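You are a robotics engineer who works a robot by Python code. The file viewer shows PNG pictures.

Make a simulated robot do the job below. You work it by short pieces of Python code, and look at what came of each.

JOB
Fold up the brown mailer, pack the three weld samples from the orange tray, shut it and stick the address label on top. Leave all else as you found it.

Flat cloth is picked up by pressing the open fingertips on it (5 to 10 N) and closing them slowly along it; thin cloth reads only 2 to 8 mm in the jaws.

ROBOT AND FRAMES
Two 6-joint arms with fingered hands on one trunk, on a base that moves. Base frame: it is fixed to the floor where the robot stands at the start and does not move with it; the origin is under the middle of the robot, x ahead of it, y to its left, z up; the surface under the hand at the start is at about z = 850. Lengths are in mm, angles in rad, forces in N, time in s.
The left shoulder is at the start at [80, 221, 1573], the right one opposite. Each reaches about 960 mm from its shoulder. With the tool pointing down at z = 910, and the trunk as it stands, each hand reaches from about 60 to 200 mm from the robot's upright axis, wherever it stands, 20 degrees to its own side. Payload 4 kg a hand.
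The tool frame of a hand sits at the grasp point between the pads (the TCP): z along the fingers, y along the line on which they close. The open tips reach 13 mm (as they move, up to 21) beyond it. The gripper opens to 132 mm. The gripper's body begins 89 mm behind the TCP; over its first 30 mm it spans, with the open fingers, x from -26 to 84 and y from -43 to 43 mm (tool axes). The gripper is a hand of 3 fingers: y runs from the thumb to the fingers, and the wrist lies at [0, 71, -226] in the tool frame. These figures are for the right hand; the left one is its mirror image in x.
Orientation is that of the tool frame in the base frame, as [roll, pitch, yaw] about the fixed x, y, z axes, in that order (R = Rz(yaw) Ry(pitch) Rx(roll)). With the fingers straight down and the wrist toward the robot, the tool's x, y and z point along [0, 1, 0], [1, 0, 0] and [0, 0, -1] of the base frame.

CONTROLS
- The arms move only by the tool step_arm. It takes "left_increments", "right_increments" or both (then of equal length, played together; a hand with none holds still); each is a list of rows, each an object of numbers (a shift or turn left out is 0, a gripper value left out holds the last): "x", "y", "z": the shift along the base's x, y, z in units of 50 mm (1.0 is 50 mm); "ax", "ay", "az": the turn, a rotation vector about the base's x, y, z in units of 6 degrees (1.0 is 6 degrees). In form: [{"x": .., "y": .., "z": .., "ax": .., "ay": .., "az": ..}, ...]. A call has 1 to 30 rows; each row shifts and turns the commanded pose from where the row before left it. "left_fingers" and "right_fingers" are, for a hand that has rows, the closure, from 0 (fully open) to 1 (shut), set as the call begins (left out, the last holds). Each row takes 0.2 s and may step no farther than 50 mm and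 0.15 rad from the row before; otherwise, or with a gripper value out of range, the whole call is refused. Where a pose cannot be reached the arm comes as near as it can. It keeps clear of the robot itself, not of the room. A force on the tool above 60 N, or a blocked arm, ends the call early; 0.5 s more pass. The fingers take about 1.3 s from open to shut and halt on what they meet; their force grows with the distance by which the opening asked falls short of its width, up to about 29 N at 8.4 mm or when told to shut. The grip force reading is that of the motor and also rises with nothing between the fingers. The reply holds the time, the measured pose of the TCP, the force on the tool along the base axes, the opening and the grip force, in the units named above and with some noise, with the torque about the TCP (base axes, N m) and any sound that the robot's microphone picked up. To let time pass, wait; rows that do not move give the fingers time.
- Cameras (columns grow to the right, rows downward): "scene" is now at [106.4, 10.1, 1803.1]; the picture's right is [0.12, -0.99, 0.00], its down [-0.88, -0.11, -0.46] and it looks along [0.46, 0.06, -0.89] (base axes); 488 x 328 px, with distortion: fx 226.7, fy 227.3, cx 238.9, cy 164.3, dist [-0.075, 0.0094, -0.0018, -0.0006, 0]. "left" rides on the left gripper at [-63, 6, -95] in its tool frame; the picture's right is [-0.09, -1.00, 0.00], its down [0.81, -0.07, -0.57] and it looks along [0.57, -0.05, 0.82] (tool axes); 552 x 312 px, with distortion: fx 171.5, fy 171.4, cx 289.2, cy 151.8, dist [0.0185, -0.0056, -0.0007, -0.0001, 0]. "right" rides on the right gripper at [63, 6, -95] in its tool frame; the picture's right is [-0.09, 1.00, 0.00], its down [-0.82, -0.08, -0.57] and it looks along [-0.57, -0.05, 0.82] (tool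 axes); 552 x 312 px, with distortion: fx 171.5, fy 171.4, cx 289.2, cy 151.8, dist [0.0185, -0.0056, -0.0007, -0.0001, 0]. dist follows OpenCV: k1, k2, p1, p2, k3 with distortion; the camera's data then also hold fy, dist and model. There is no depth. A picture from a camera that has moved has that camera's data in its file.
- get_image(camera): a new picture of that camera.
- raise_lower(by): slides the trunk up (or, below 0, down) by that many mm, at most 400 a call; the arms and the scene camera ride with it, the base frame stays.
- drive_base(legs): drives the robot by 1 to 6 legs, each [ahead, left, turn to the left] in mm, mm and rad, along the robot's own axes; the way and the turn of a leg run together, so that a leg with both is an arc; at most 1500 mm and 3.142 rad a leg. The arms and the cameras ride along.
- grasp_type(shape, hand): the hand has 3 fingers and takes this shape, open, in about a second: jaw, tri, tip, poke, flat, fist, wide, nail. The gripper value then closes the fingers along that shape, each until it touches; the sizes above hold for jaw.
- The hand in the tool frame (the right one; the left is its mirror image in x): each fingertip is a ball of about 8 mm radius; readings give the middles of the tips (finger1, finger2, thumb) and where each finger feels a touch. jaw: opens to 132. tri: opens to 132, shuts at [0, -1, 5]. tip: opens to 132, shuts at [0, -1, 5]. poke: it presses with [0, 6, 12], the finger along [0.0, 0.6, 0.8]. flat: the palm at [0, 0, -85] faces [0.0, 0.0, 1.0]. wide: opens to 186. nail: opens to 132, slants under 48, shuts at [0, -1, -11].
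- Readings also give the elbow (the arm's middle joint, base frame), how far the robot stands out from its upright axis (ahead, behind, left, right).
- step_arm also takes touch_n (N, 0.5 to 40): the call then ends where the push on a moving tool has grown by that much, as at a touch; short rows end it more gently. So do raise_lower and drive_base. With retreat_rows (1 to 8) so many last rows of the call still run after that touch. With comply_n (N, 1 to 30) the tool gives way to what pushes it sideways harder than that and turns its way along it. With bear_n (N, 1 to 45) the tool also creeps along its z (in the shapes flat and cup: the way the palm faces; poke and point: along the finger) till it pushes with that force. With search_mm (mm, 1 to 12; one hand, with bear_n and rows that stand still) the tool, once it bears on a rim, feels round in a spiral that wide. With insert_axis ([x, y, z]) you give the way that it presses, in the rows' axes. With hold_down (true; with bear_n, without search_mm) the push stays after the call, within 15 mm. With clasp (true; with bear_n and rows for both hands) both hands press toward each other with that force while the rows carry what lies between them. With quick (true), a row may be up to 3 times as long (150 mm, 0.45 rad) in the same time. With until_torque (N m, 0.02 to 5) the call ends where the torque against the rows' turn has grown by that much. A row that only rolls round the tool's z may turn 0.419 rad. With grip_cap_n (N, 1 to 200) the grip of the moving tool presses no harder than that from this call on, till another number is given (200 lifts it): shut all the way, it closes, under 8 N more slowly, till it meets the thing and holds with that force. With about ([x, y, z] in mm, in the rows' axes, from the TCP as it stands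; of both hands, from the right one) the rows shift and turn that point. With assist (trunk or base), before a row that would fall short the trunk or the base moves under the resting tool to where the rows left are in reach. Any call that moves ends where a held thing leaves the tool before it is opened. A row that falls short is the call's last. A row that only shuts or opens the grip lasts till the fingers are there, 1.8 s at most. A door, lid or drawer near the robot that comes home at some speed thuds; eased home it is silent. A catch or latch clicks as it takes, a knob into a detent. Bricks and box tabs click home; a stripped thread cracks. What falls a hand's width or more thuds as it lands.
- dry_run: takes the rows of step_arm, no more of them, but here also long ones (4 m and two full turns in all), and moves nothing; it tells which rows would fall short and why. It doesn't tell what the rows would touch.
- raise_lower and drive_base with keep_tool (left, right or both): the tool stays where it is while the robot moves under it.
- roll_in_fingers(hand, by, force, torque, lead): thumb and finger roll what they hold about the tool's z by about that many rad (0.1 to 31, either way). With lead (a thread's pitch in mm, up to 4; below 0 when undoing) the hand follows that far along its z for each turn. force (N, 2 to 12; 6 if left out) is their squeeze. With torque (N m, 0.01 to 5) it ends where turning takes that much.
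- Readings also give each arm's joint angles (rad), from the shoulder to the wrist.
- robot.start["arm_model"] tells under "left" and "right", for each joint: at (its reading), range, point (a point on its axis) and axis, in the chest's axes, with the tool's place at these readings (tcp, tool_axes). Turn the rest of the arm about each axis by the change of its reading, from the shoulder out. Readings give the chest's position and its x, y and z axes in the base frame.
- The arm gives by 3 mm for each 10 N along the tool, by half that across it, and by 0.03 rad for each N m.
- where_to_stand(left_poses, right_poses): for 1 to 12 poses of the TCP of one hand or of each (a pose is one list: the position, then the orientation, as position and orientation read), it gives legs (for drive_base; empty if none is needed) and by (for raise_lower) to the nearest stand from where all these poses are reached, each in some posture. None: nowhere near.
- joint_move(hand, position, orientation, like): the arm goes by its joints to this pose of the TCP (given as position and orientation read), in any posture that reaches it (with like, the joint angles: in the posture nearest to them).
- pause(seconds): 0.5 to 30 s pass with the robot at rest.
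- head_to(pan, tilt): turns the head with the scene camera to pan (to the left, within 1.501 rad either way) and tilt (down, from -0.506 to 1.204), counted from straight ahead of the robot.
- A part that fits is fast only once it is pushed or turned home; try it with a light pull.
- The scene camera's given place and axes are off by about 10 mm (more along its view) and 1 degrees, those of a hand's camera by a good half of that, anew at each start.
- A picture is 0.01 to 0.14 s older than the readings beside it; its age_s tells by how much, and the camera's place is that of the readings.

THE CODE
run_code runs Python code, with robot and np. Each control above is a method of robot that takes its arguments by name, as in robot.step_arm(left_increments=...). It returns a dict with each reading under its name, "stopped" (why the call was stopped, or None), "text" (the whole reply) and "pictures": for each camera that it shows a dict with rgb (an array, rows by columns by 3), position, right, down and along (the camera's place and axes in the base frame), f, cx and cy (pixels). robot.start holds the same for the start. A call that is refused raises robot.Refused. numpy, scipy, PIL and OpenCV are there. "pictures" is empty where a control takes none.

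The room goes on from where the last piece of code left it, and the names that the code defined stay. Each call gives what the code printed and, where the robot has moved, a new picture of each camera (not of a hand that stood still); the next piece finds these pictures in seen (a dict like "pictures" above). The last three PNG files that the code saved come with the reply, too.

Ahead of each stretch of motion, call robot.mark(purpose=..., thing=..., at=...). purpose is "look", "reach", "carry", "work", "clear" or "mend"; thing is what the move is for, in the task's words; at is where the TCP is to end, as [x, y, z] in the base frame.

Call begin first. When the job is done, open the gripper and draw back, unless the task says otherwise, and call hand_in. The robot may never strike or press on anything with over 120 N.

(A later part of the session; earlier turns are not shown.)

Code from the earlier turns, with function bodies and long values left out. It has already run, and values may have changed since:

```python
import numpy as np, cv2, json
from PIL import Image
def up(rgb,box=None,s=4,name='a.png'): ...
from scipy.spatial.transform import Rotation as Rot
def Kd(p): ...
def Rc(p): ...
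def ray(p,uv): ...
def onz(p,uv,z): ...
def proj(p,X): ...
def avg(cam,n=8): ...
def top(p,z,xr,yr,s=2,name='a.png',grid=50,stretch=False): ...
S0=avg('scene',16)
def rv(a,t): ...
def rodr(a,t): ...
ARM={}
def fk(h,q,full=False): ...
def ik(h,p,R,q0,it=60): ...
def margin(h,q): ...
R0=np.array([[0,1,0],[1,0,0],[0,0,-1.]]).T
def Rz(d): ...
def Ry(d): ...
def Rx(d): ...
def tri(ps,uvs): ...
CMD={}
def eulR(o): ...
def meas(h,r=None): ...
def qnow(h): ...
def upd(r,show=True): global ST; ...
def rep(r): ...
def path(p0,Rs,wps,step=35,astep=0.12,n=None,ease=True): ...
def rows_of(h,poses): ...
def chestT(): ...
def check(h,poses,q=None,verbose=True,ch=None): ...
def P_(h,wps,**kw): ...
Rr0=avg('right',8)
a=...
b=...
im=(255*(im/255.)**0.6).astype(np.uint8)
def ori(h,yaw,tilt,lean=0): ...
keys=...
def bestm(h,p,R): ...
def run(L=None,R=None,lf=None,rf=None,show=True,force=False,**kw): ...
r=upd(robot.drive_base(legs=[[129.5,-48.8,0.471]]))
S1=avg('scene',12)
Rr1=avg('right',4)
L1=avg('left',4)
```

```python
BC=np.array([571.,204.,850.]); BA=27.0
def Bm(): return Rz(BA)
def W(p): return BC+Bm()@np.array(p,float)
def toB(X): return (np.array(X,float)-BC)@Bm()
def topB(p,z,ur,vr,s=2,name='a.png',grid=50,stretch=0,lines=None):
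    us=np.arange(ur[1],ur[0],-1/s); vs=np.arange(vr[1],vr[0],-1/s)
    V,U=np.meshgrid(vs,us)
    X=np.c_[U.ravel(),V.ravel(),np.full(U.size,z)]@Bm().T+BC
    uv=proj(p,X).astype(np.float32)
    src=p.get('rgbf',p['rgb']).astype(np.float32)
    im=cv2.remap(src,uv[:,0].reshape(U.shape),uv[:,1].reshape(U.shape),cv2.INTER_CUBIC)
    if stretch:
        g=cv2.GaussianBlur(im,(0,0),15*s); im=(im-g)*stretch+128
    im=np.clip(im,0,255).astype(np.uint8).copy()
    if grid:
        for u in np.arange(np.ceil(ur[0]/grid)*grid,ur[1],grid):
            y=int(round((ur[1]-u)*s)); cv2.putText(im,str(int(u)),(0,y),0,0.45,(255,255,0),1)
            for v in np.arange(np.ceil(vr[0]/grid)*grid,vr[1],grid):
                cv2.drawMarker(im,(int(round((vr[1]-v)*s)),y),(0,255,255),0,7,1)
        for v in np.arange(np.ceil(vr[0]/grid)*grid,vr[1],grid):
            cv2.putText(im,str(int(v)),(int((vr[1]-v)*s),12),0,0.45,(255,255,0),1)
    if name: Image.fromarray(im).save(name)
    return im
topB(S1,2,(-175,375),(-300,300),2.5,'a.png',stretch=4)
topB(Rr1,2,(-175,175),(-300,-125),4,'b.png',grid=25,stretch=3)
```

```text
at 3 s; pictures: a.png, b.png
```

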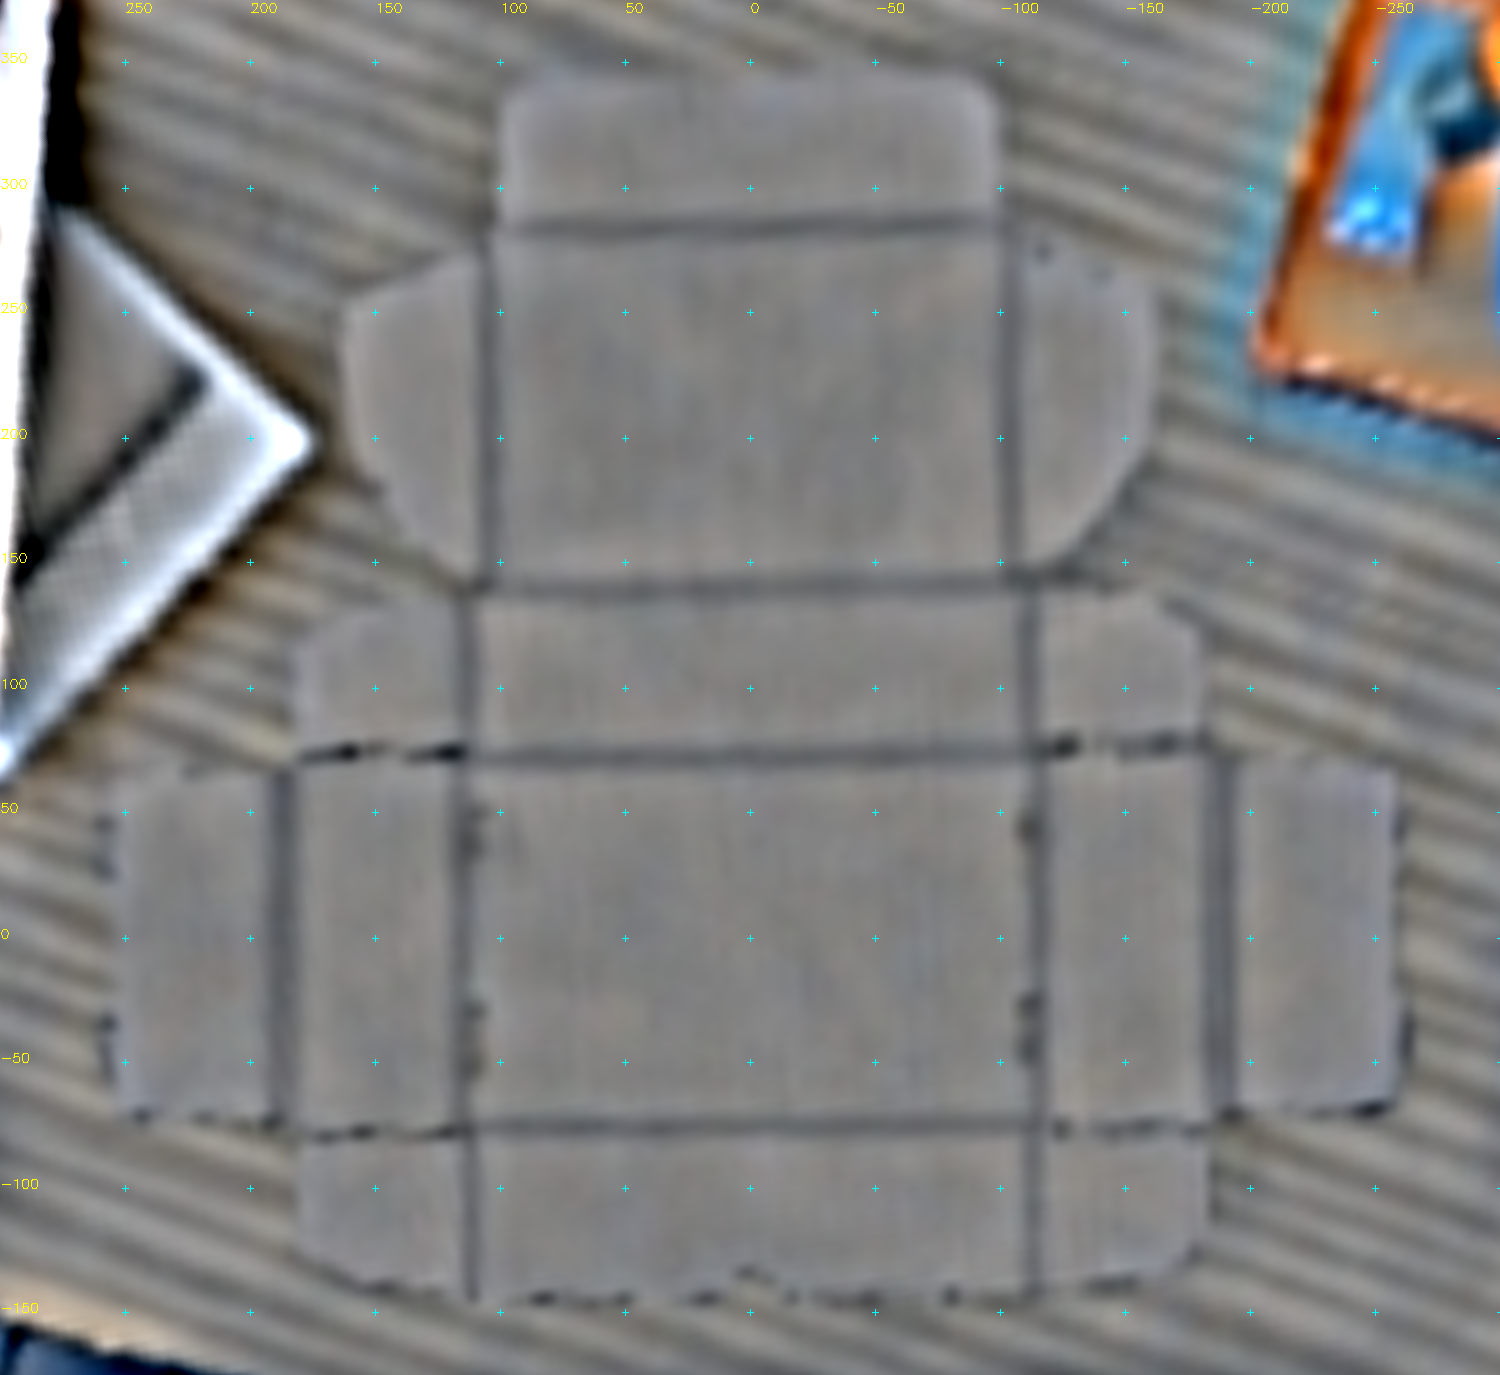

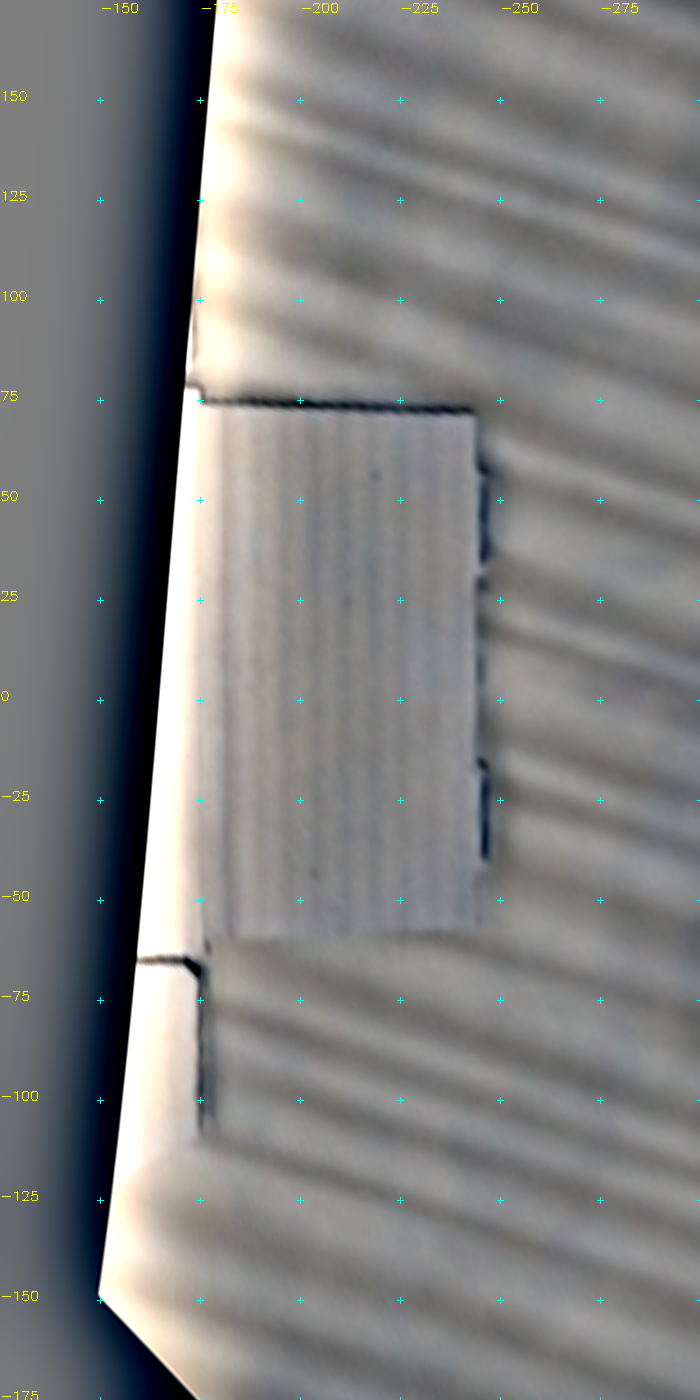

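```python
robot.mark(purpose='reach',thing='brown mailer',at=W([-150,-40,10]).tolist())
r=upd(robot.grasp_type(shape='poke',hand='right'))
r=upd(robot.grasp_type(shape='poke',hand='left'))
print(r['text'])
Rr2=avg('right',4); L2=avg('left',4); S2=avg('scene',8)
g=lambda im:(255*(im/255.)**0.65).astype(np.uint8)
up(g(Rr2['rgb']),None,3,'a.png'); up(g(L2['rgb']),None,3,'b.png'); up(g(S2['rgb']),(295,85,375,185),12,'c.png')
```

```text
t=5.0 stop=None
 l p=[252.0, 715.0, 985.2] F=[-0.1, 0.4, -0.2] T=[-0.01, 0.01, -0.02] w=131.9 g=0.0
 r p=[811.3, 28.8, 985.1] F=[0.3, 0.7, -0.2] T=[0.02, 0.01, -0.02] w=0.1 g=0.1
t=6.6 stop=None
 l p=[252.3, 713.8, 986.1] F=[-0.8, -0.5, 0.2] T=[-0.01, 0.03, 0.0] w=0.2 g=0.1
 r p=[811.2, 28.8, 985.0] F=[-0.3, 0.1, 0.8] T=[0.03, 0.02, 0.01] w=0.1 g=0.1
clock: 6.6
left_position: [252.3, 713.8, 986.1]
left_orientation: [3.136, 0.002, 2.049]
left_contact_force: [-0.8, -0.5, 0.2]
left_ft_torque: [-0.01, 0.03, 0.0]
left_gripper_width: 0.2
left_grasp_force: 0.1
left_shape: poke
left_fingertips: [[-12.0, 12.3, -19.6], [12.7, 12.6, -19.5], [-0.2, 26.6, -11.6]]
left_joint angles: [0.716, 0.553, 0.0, 0.953, -0.48, -2.012, -0.812]
left_elbow: [187.0, 427.0, 1274.2]
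right_position: [811.2, 28.8, 985.0]
right_orientation: [-3.14, 0.001, 2.051]
right_contact_force: [-0.3, 0.1, 0.8]
right_ft_torque: [0.03, 0.02, 0.01]
right_gripper_width: 0.1
right_grasp_force: 0.1
right_shape: poke
right_fingertips: [[12.3, 14.1, -21.2], [-11.7, 13.4, -21.5], [0.5, 25.5, -13.7]]
right_joint angles: [0.084, 0.78, 0.0, 0.546, -0.061, -2.021, -0.091]
right_elbow: [574.0, -64.4, 1334.7]
trunk travel left (down, up): [-825.0, 15.0]
robot x, y, heading: [135.7, -16.8, 0.477]
stands out: [753.0, 290.0, 651.0, 313.0]
chest position: [138.6, -14.2, 1572.3]
chest axes: [[0.8874, 0.461, -0.0032], [-0.461, 0.8874, -0.0009], [0.0024, 0.0022, 1.0]]
head pan, tilt: [0.12, 1.086]
at 7 s; pictures: scene, right, left, a.png, b.png, c.png
```

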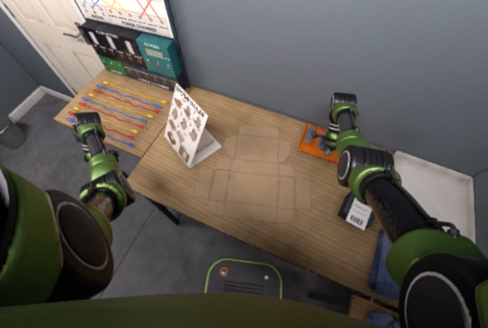

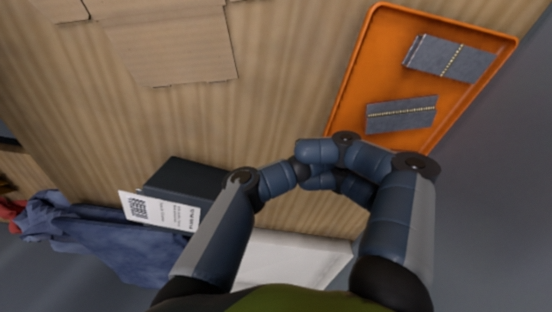

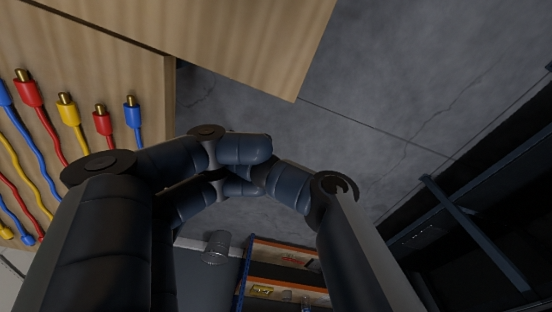

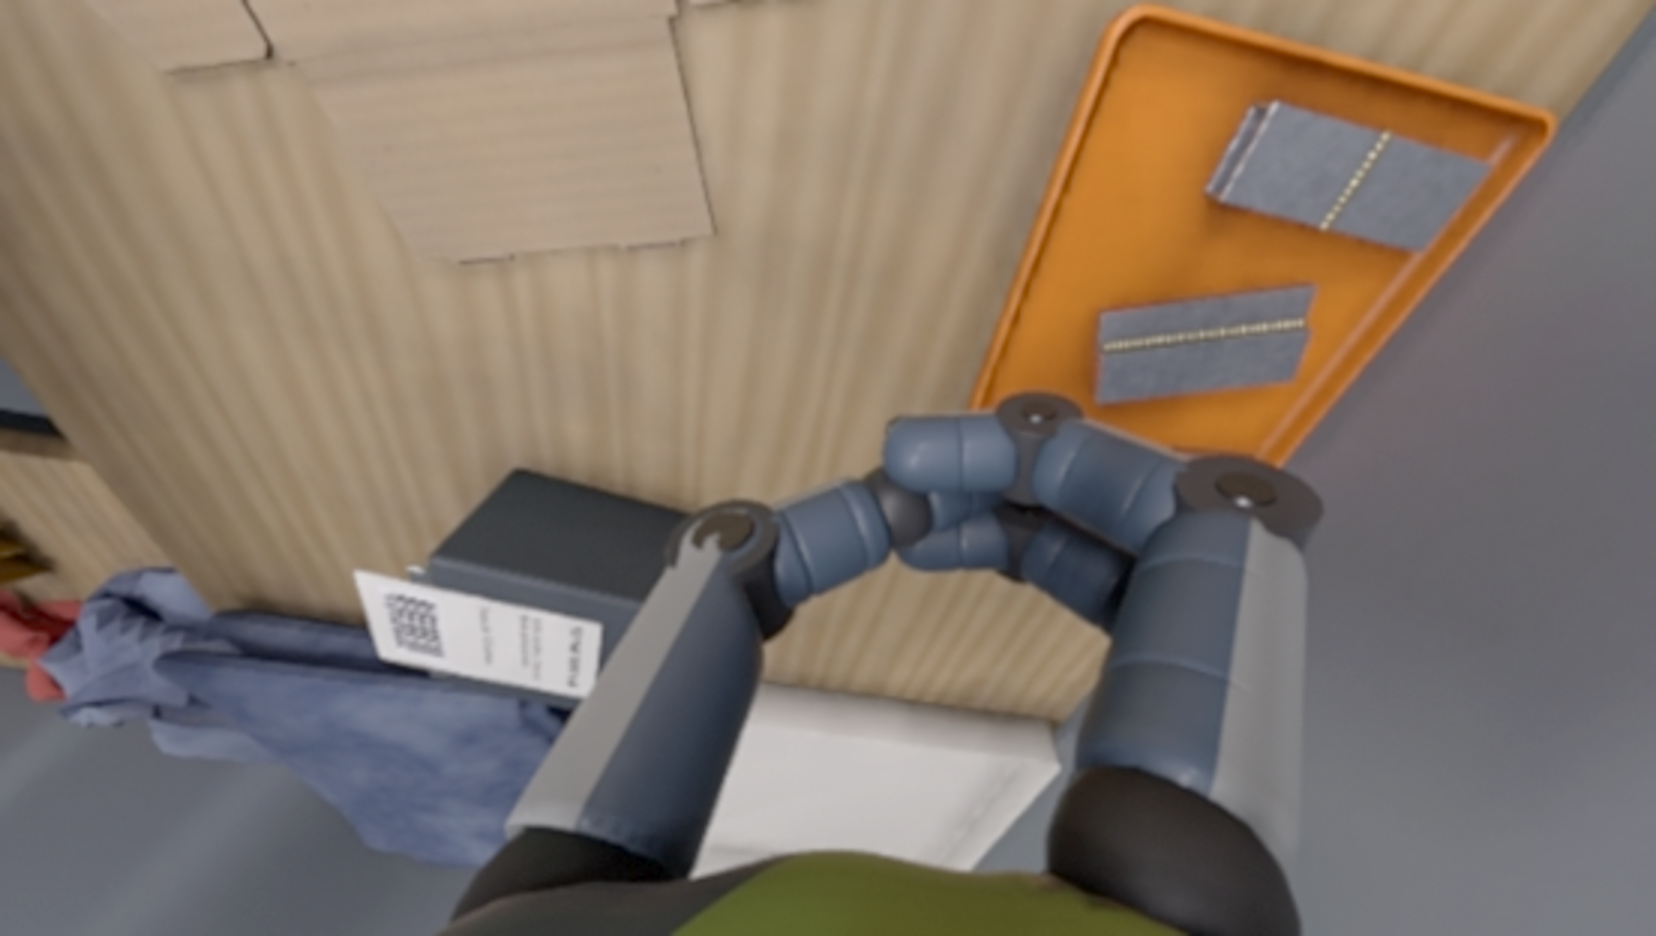

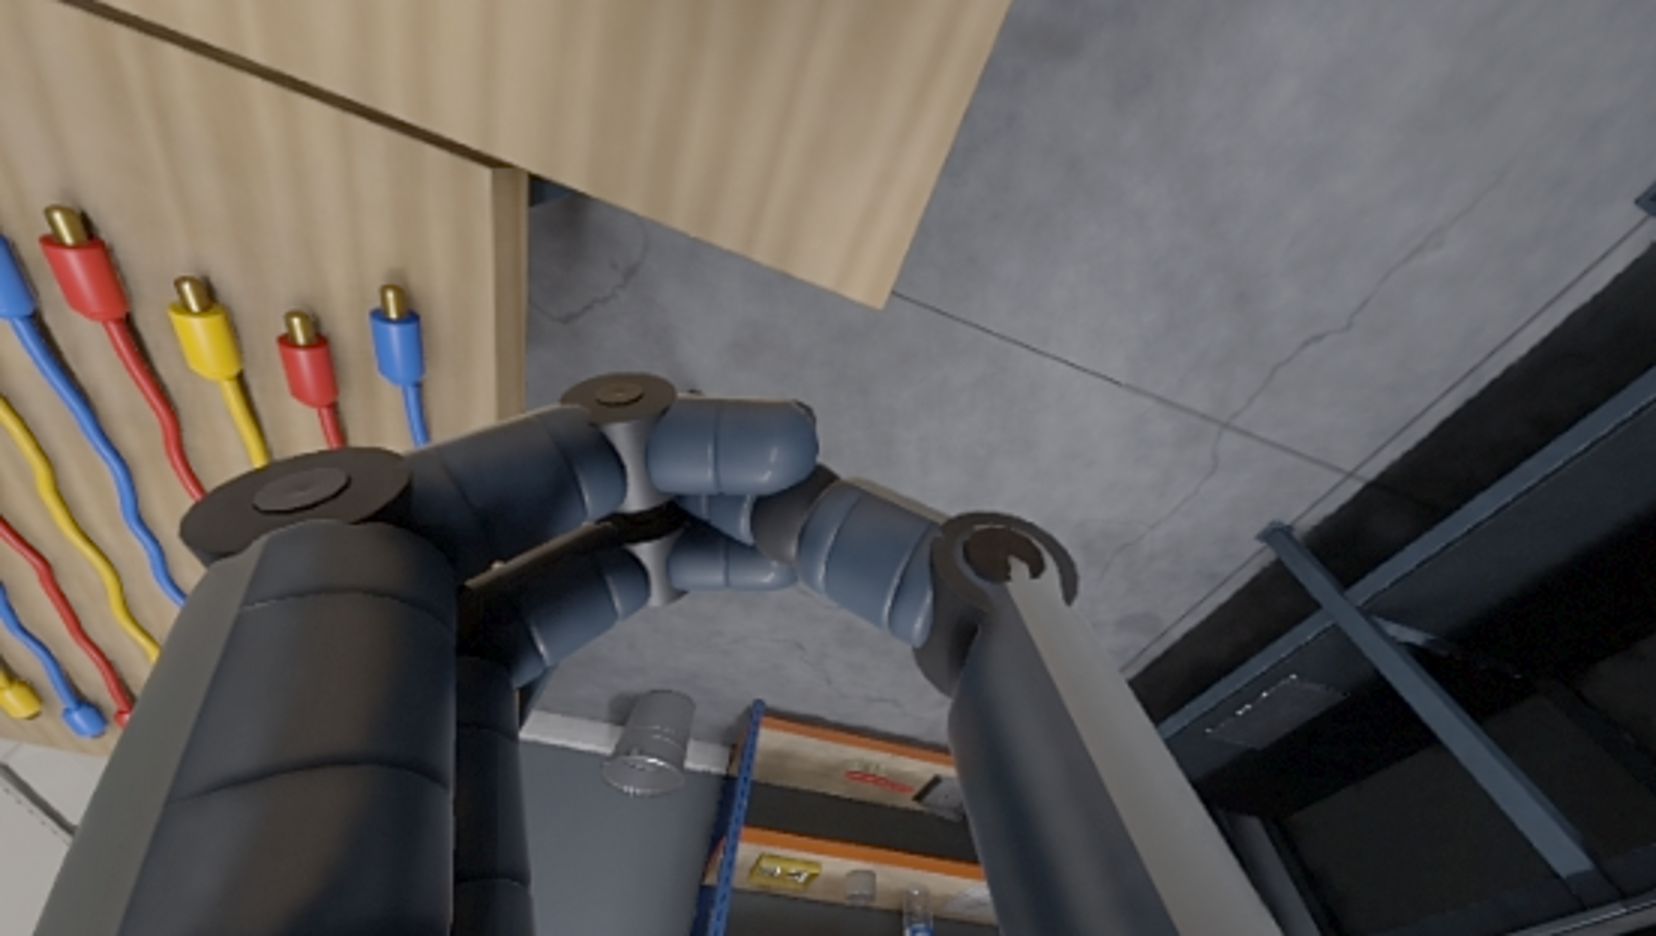

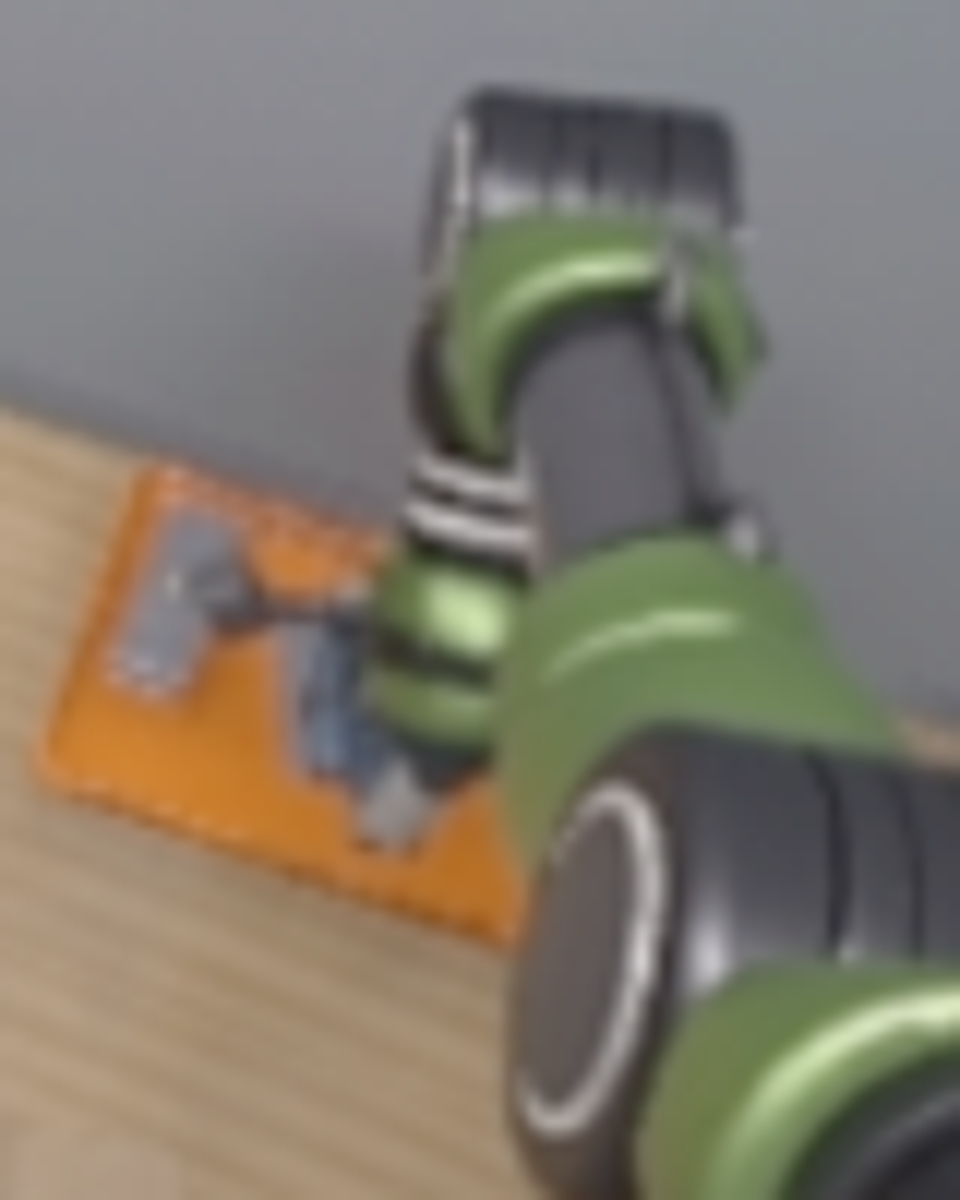

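```python
def camtool(h):
    s=1 if h=='right' else -1
    p=robot.start['pictures'][h]; t,R=meas(h,robot.start)
    return dict(p,position=R.T@(p['position']-t),right=R.T@p['right'],down=R.T@p['down'],along=R.T@p['along'])
CT={h:camtool(h) for h in ('left','right')}
for h in CT: print(h,CT[h]['position'],np.round(Rc(CT[h]),3).tolist())
def onx(p,uv,x):
    v=ray(p,np.array(uv)/3-1/3); o=p['position']; return o+v*((x-o[0])/v[:,0])[:,None]
print('R open f1 DIP,PIP',onx(CT['right'],[(1216,388),(1256,492)],22.5))
print('R open thumb PIP',onx(CT['right'],[(503,575)],12))
print('R poke f1 DIP,PIP',onx(CT['right'],[(1038,412),(1247,490)],22.5))
print('R poke th PIP',onx(CT['right'],[(722,528)],12))
print('L open f1 DIP,PIP',onx(CT['left'],[(388,362),(265,498)],-22.5))
print('L open thumb PIP',onx(CT['left'],[(1310,625)],-12))
print('L poke f1 DIP,PIP',onx(CT['left'],[(620,392),(302,490)],-22.5))
print('L poke th PIP',onx(CT['left'],[(1002,555)],-12))
print('L poke nail',onx(CT['left'],[(803,405),(690,400)],-12))
print('proj tips L poke',proj(CT['left'],[[-12,12.3,-19.6],[12.7,12.6,-19.5],[0,26.6,-11.6]])*3+1)
print('proj tips R poke',proj(CT['right'],[[12.3,14.1,-21.2],[-11.7,13.4,-21.5]])*3+1)
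print('proj tips L open',proj(CT['left'],[[-12.2,74,5.1],[12.4,74.1,4.7],[0.2,-74.9,4.1]])*3+1)
print('proj tips R open',proj(CT['right'],[[12.,74,5.1],[-11.4,74.1,4.7],[0.,-74.9,4.3]])*3+1)
up(g(L2['rgb']),(190,110,330,210),11,'a.png')
```

```text
left [-62.2   6.  -95. ] [[-0.092, -0.996, -0.003], [0.816, -0.074, -0.573], [0.57, -0.055, 0.82]]
right [ 63.1   3.9 -95.5] [[-0.094, 0.996, -0.003], [-0.815, -0.079, -0.575], [-0.572, -0.052, 0.818]]
R open f1 DIP,PIP [[ 22.5  52.  -26.9]
 [ 22.5  43.7 -50.4]]
R open thumb PIP [[ 12.  -53.1 -44.7]]
R poke f1 DIP,PIP [[ 22.5  25.4 -29.5]
 [ 22.5  43.  -50. ]]
R poke th PIP [[ 12.  -23.  -38.2]]
L open f1 DIP,PIP [[-22.5  74.6 -22.6]
 [-22.5  64.3 -53.4]]
L open thumb PIP [[-12.  -55.3 -53.1]]
L poke f1 DIP,PIP [[-22.5  39.5 -25.9]
 [-22.5  62.  -51.9]]
L poke th PIP [[-12.  -17.4 -44.3]]
L poke nail [[-12.   14.   -6.9]
 [-12.   35.2  -8.5]]
proj tips L poke [[805.1 441.3]
 [801.  542.6]
 [735.7 464. ]]
proj tips R poke [[953.7 444.2]
 [950.3 544.6]]
proj tips L open [[ 515.9  351.7]
 [ 546.4  451. ]
 [1186.9  457.2]]
proj tips R open [[1225.8  352. ]
 [1196.6  445.9]
 [ 559.7  457.3]]
at 7 s; pictures: a.png
```

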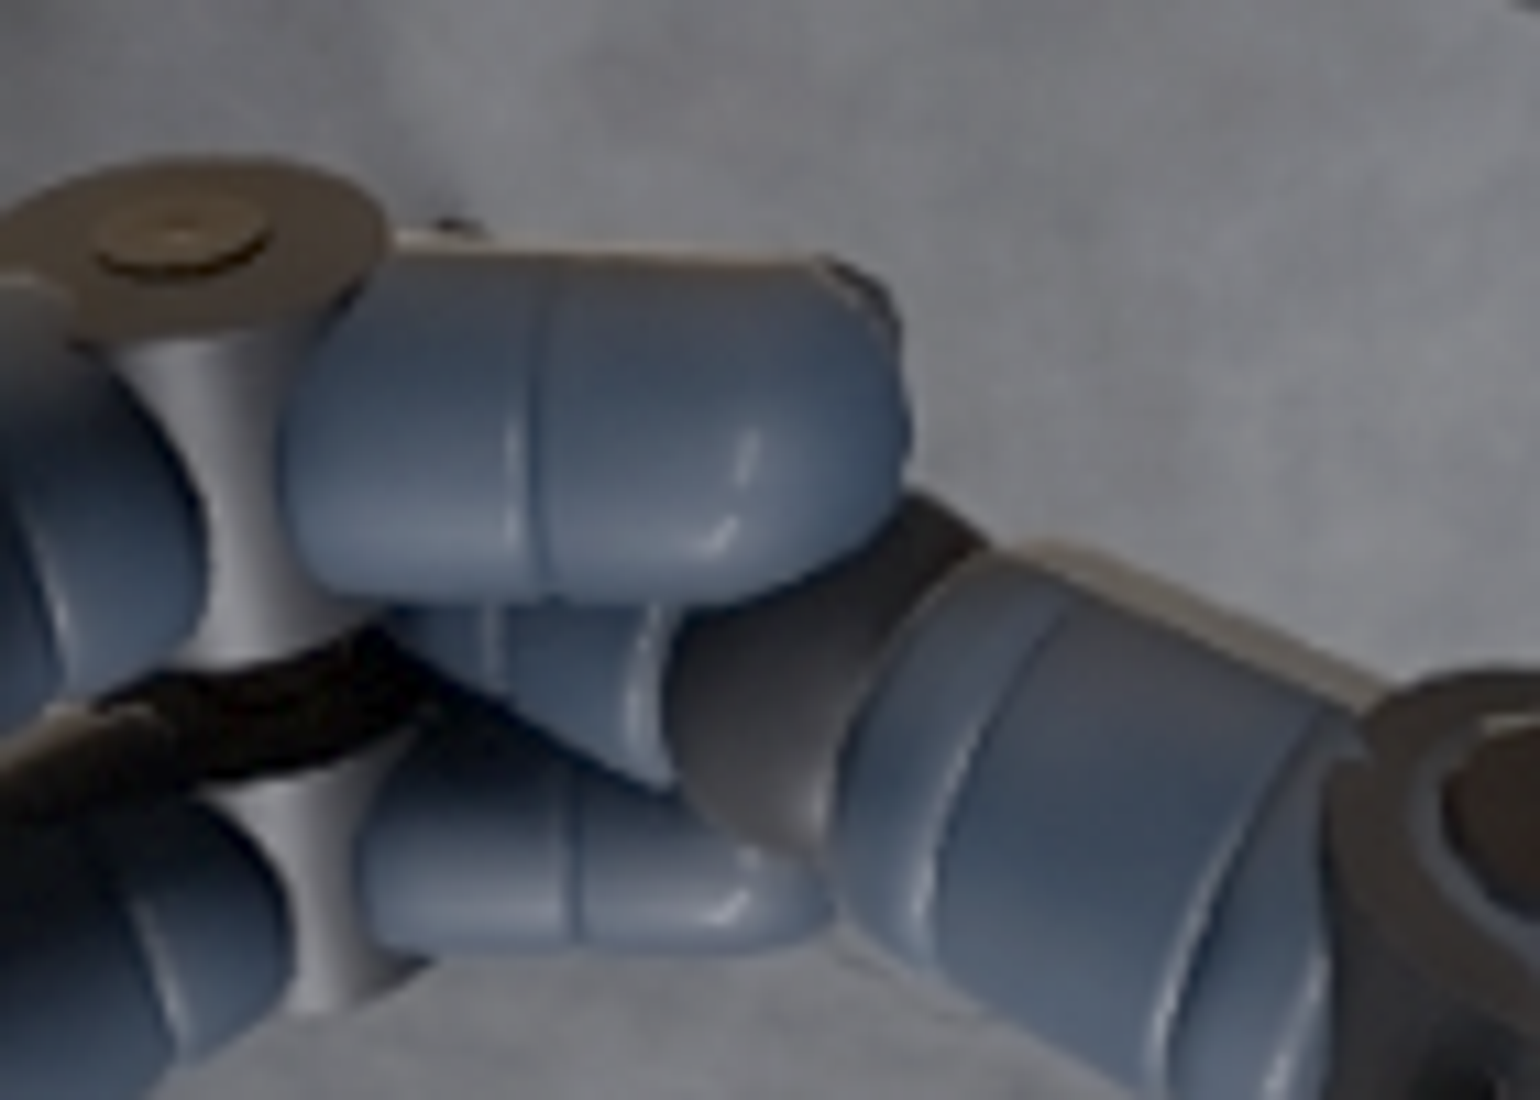

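```python
robot.mark(purpose='reach',thing='brown mailer',at=W([-165,-40,70]).tolist())
r=upd(robot.grasp_type(shape='nail',hand='right'))
r=upd(robot.grasp_type(shape='jaw',hand='left'))
print(r['left_fingertips'],r['right_fingertips'])
for h in CMD: CMD[h]=meas(h)
def O(h,yaw,tilt,lean=0): return Bm()@ori(h,yaw,tilt,lean)
print(toB(CMD['left'][0]),toB(CMD['right'][0]))
Lp=P_('left',[(W([-90,520,150]),O('left',25,22)),(W([-110,420,190]),O('left',60,30))])
Rp=P_('right',[(W([60,-200,135]),O('right',0,12)),(W([-60,-110,125]),O('right',0,20))])
check('left',Lp); check('right',Rp)
```

```text
t=7.5 stop=None
 l p=[252.3, 713.8, 986.1] F=[0.6, 0.1, -1.0] T=[0.0, -0.02, -0.01] w=0.2 g=0.0
 r p=[811.2, 28.8, 985.0] F=[0.3, 0.5, -0.6] T=[0.02, 0.03, -0.02] w=130.5 g=0.0
t=8.4 stop=None
 l p=[252.3, 713.8, 986.0] F=[-0.1, -0.9, -0.2] T=[-0.02, 0.02, -0.02] w=131.6 g=0.0
 r p=[811.2, 28.8, 985.0] F=[-0.4, -0.2, -0.8] T=[-0.03, 0.0, 0.0] w=132.1 g=0.1
[[-12.4, 70.5, 6.4], [11.9, 71.0, 5.8], [-0.5, -70.6, 5.6]] [[11.8, 74.2, 4.9], [-11.8, 74.8, 4.7], [0.1, -74.9, 4.5]]
[-52.5 598.9 136. ] [ 134.5 -265.2  135. ]
left n 11 min margin 0.00 bad [] q [0.71, -0.02, 1.92, -0.18, -1.86, -1.82]
right n 8 min margin 0.00 bad [(0, np.float64(37.9)), (1, np.float64(49.6)), (2, np.float64(49.6)), (3, np.float64(48.4)), (4, np.float64(44.6)), (5, np.float64(37.5)), (6, np.float64(27.6)), (7, np.float64(15.4))] q [-0.31, -0.07, 1.8, 0.12, -2.01, 0.35]
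at 8 s; pictures: scene, right, left
```

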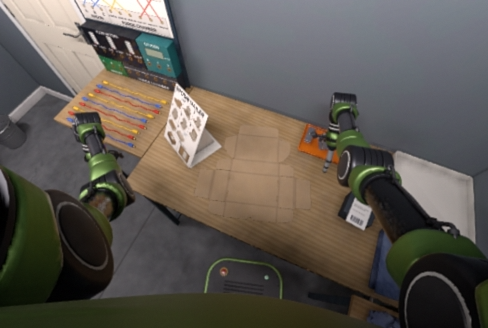

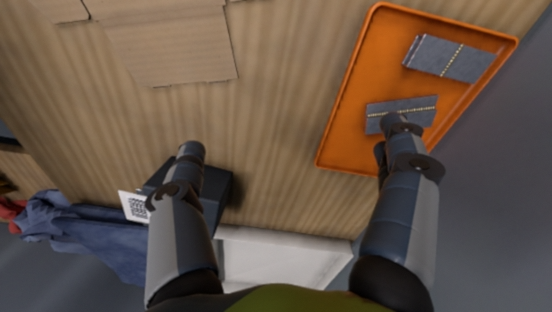

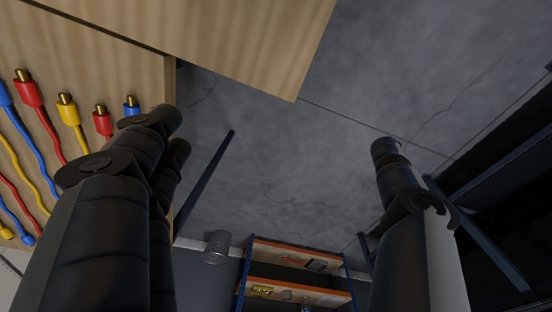

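```python
def camat(h,p,R,c=None):
    c=c or CT[h]
    return dict(c,position=p+R@c['position'],right=R@c['right'],down=R@c['down'],along=R@c['along'])
card=np.array([[484,515,852],[555,766,852],[636,472,1094],[716,718,1085]])
print(toB(card))
for pos,y,t in (([-110,420,190],60,30),([-110,400,180],80,30),([-100,380,170],90,30),([-100,420,170],100,35)):
    print(pos,y,t,proj(camat('left',W(pos),O('left',y,t)),card).round().tolist())
Lp=P_('left',[(W([-80,530,140]),O('left',28,26)),(W([-100,400,160]),O('left',85,32))])
Rp=P_('right',[(W([110,-240,120]),O('right',0,16)),(W([-60,-120,95]),O('right',0,32))])
check('left',Lp); check('right',Rp)
for rows,h in ((rows_of('left',Lp),'left'),(rows_of('right',Rp),'right')):
    print(robot.dry_run(**{h+'_increments':rows})['text'])
```

```text
[[ 63.7 316.6   2. ]
 [240.9 508.    2. ]
 [179.6 209.3 244. ]
 [362.5 392.1 235. ]]
[-110, 420, 190] 60 30 [[258.0, 119.0], [280.0, 208.0], [85.0, 168.0], [166.0, 260.0]]
[-110, 400, 180] 80 30 [[279.0, 153.0], [326.0, 242.0], [136.0, 239.0], [220.0, 325.0]]
[-100, 380, 170] 90 30 [[296.0, 167.0], [362.0, 261.0], [159.0, 275.0], [255.0, 370.0]]
[-100, 420, 170] 100 35 [[298.0, 172.0], [380.0, 271.0], [176.0, 277.0], [269.0, 389.0]]
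left n 14 min margin 0.02 bad [] q [0.65, 0.02, 1.78, -0.12, -1.72, -2.17]
right n 9 min margin 0.00 bad [(0, np.float64(14.9)), (1, np.float64(5.9))] q [-0.33, -0.2, 1.82, 0.05, -1.74, 0.34]
every row is in reach
left fingertips at the last pose, as now bent (base frame): [[323.0, 454.0, 1043.0], [344.0, 467.0, 1043.0], [270.0, 562.0, 968.0]]
right hand would fall short: row 1, 2, 3, 4, 5, 6, 7, 8, 9 (row 1: joint 5 at its end (1 is at the shoulder); short by 14.0 mm and 0.105 rad; another posture of the arm reaches the last pose; with assist the robot looks for a place from which the rows are in reach)
right fingertips at the last pose, as now bent (base frame): [[625.0, 109.0, 982.0], [636.0, 88.0, 982.0], [517.0, 41.0, 904.0]]
at 8 s; pictures: scene
```

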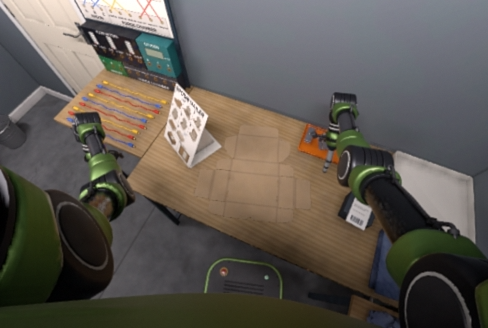

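```python
def jpath(h,wps,step=38,astep=0.125,n=None,q0=None,start=None):
    c,C=chestT(); q=qnow(h) if q0 is None else q0
    p0,Rs=start or CMD[h]
    qs=[np.clip(q,ARM[h]['rng'][:,0]+.003,ARM[h]['rng'][:,1]-.003)]; 
    qq,e=ik(h,C.T@(p0-c),C.T@Rs,qs[0])
    if e<1: qs[0]=qq
    for p,R in wps:
        # follow the straight way to stay on the same branch
        pa,Ra=fk(h,qs[-1]); qq=qs[-1]
        for pp,RR in path(pa,Ra,[(C.T@(p-c),C.T@R)],step=60,astep=.25): qq,e=ik(h,pp,RR,qq)
        if e>1: raise RuntimeError('way point out of reach %s %.1f %s'%(toB(p),e,qq))
        qs.append(qq)
    dense=[]
    for a,b in zip(qs[:-1],qs[1:]):
        for t in np.linspace(0,1,21)[1:]:
            p,R=fk(h,a+(b-a)*t); dense.append((c+C@p,C@R))
    dense[-1]=(np.array(wps[-1][0],float),wps[-1][1])
    return path(p0,Rs,dense,step=step,astep=astep,n=n)
def show(X): print(' | '.join(str(toB(p).round().astype(int).tolist()) for p,R in X))
Lp=jpath('left',[(W([-95,440,165]),O('left',42,32))],n=9)
Rp=jpath('right',[(W([-70,-120,90]),O('right',0,30))],n=9)
show(Lp); show(Rp)
check('left',Lp); check('right',Rp)
d=robot.dry_run(left_increments=rows_of('left',Lp),right_increments=rows_of('right',Rp))['text']; print(d)
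if 'fall short' not in d:
    robot.mark(purpose='reach',thing='brown mailer',at=Rp[-1][0].tolist())
    r=run(L=Lp,R=Rp,lf=1.0,rf=0.75)
    print(r['left_fingertips'],r['right_fingertips'])
    L3=avg('left',4); R3=avg('right',4); 
    up(g(L3['rgb']),None,3,'a.png'); up(g(R3['rgb']),None,3,'b.png')
```

```text
[-52, 584, 130] | [-53, 567, 126] | [-56, 551, 125] | [-59, 533, 127] | [-64, 515, 130] | [-70, 497, 136] | [-77, 478, 144] | [-86, 459, 154] | [-95, 440, 165]
[126, -243, 112] | [114, -221, 92] | [96, -199, 76] | [73, -179, 64] | [47, -160, 59] | [18, -145, 59] | [-12, -134, 65] | [-41, -125, 75] | [-70, -120, 90]
left n 9 min margin 0.02 bad [] q [0.75, -0.01, 1.83, -0.14, -1.83, -1.53]
right n 9 min margin 0.03 bad [] q [-0.33, -0.21, 1.81, 0.06, -1.77, 0.34]
every row is in reach
left fingertips at the last pose, as now bent (base frame): [[344.0, 524.0, 1048.0], [350.0, 547.0, 1048.0], [232.0, 567.0, 973.0]]
right fingertips at the last pose, as now bent (base frame): [[617.0, 105.0, 975.0], [628.0, 84.0, 975.0], [507.0, 36.0, 901.0]]
t=11.8 stop=None
 l p=[283.3, 550.5, 1015.1] F=[-1.3, -1.0, 0.0] T=[0.01, -0.02, 0.0] w=40.1 g=0.0
 r p=[565.6, 64.2, 944.4] F=[0.5, -0.3, -0.2] T=[-0.01, -0.01, -0.01] w=32.1 g=0.0
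  left joints allow a turn about the tool's z of: [1.396, -0.175]
  right joints allow a turn about the tool's z of: [2.443, -3.316]
   left off [-3.3 -2.4  0.1] rot [ 0.1 -0.1  0. ]
   right off [ 2.5 -1.1  4.4] rot [0.1 0.1 0.1]
[[-12.6, 26.9, 5.0], [12.2, 27.7, 4.7], [-0.7, -31.0, 3.9]] [[12.4, 25.3, -9.9], [-11.6, 24.9, -10.0], [0.1, -24.9, -12.8]]
at 13 s; pictures: scene, right, left, a.png, b.png
```

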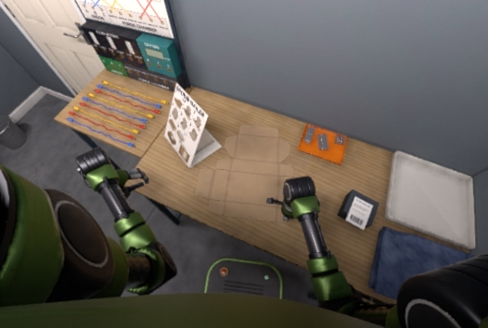

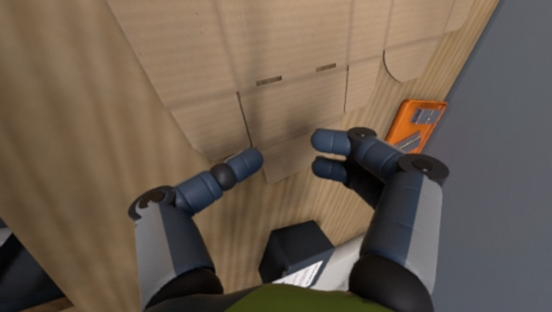

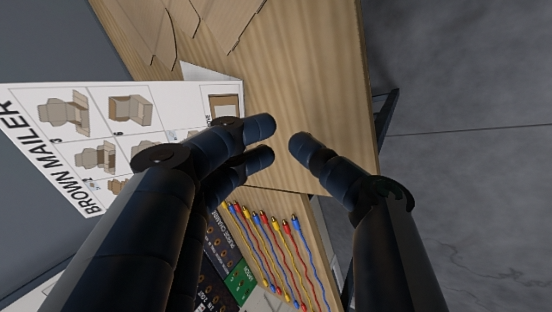

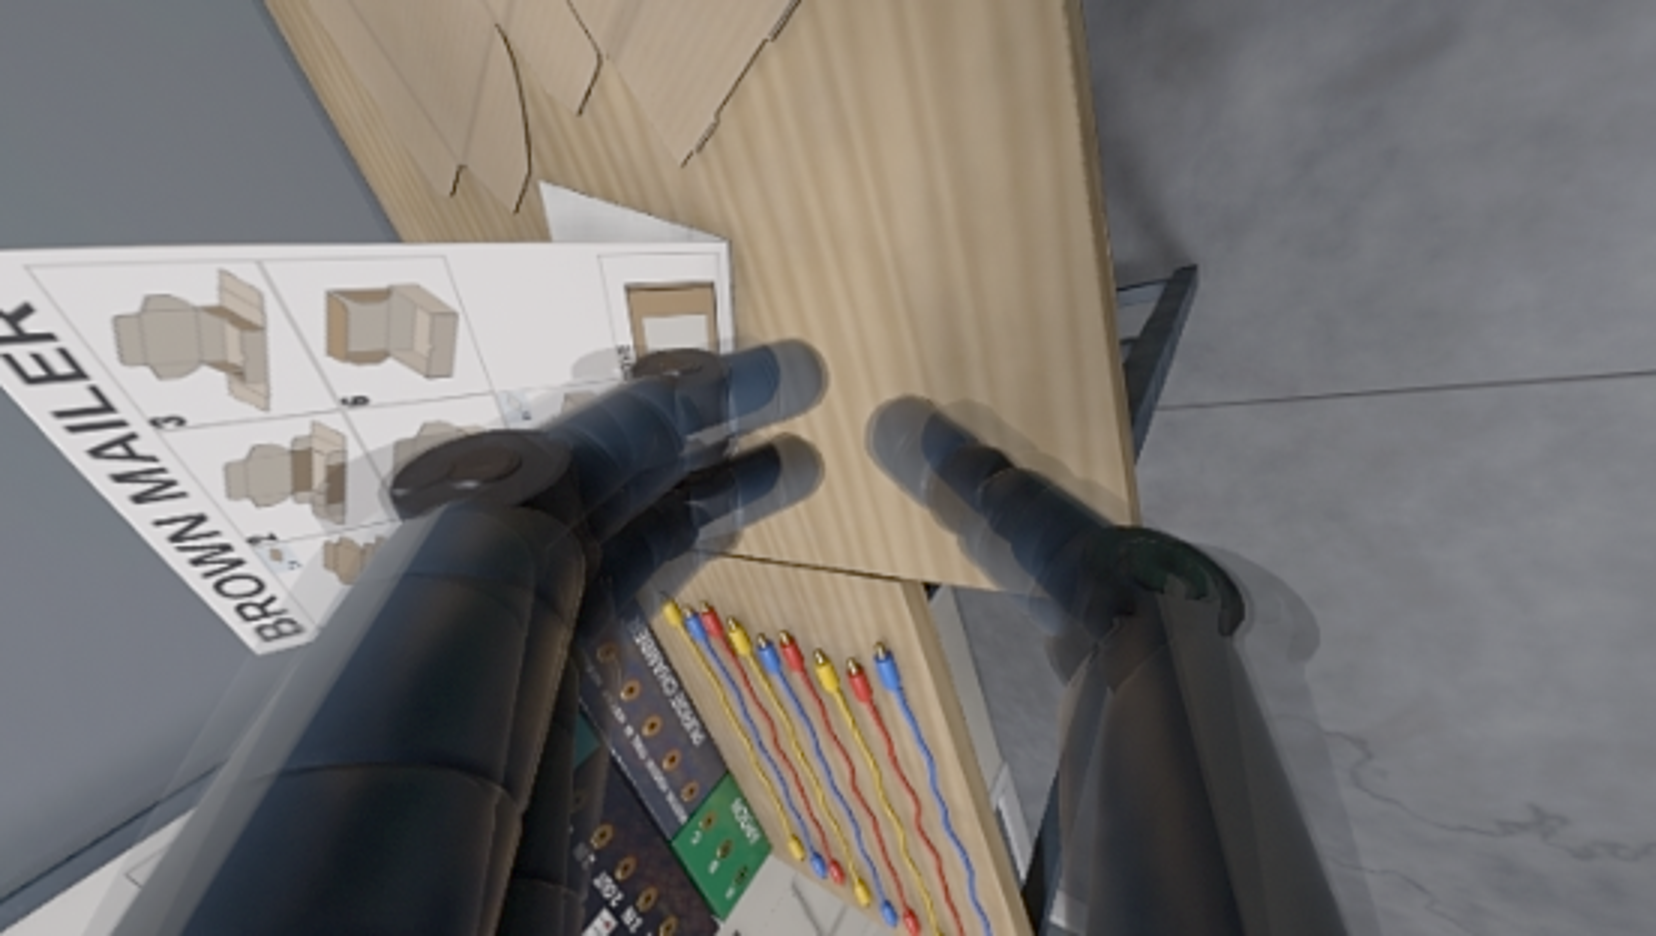

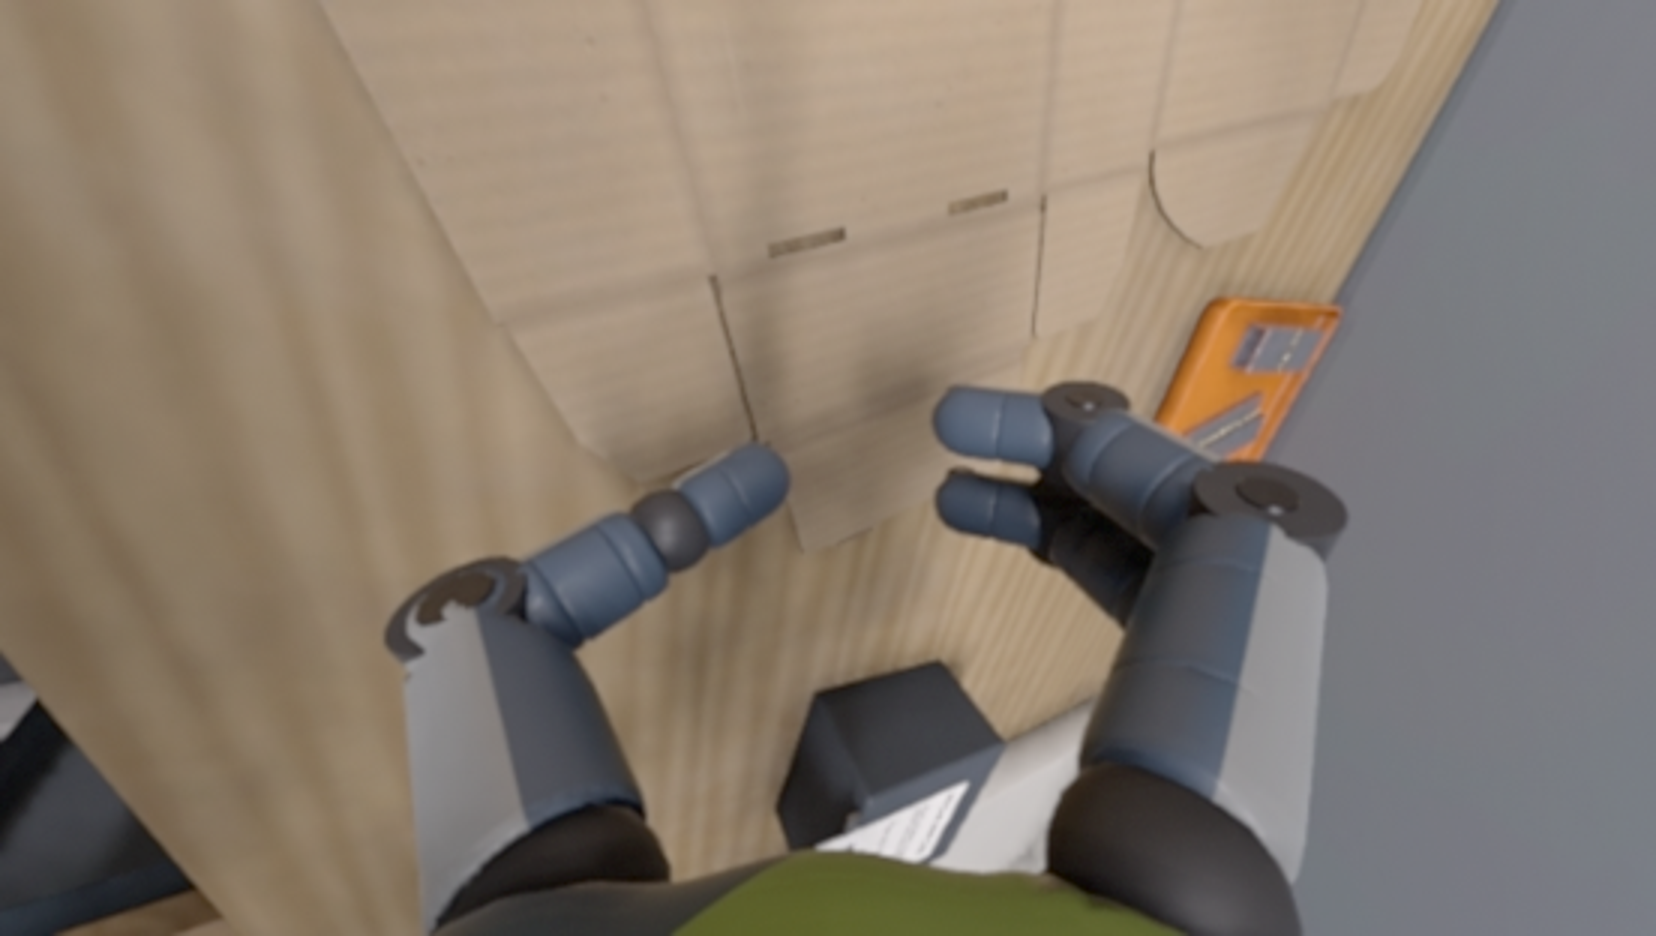

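```python
r=robot.get_image(camera='left'); print({k:v for k,v in r.items() if k.startswith('left')})
L3=avg('left',8); R3=avg('right',8); S3=avg('scene',12)
a=np.rot90(L3['rgb'][70:230,0:260],-1)
up(np.ascontiguousarray(a),None,6,'a.png')
up(g(L3['rgb']),None,3,'b.png')
up(S3['rgb'],(155,75,230,175),14,'c.png')
```

```text
{}
at 13 s; pictures: a.png, b.png, c.png
```

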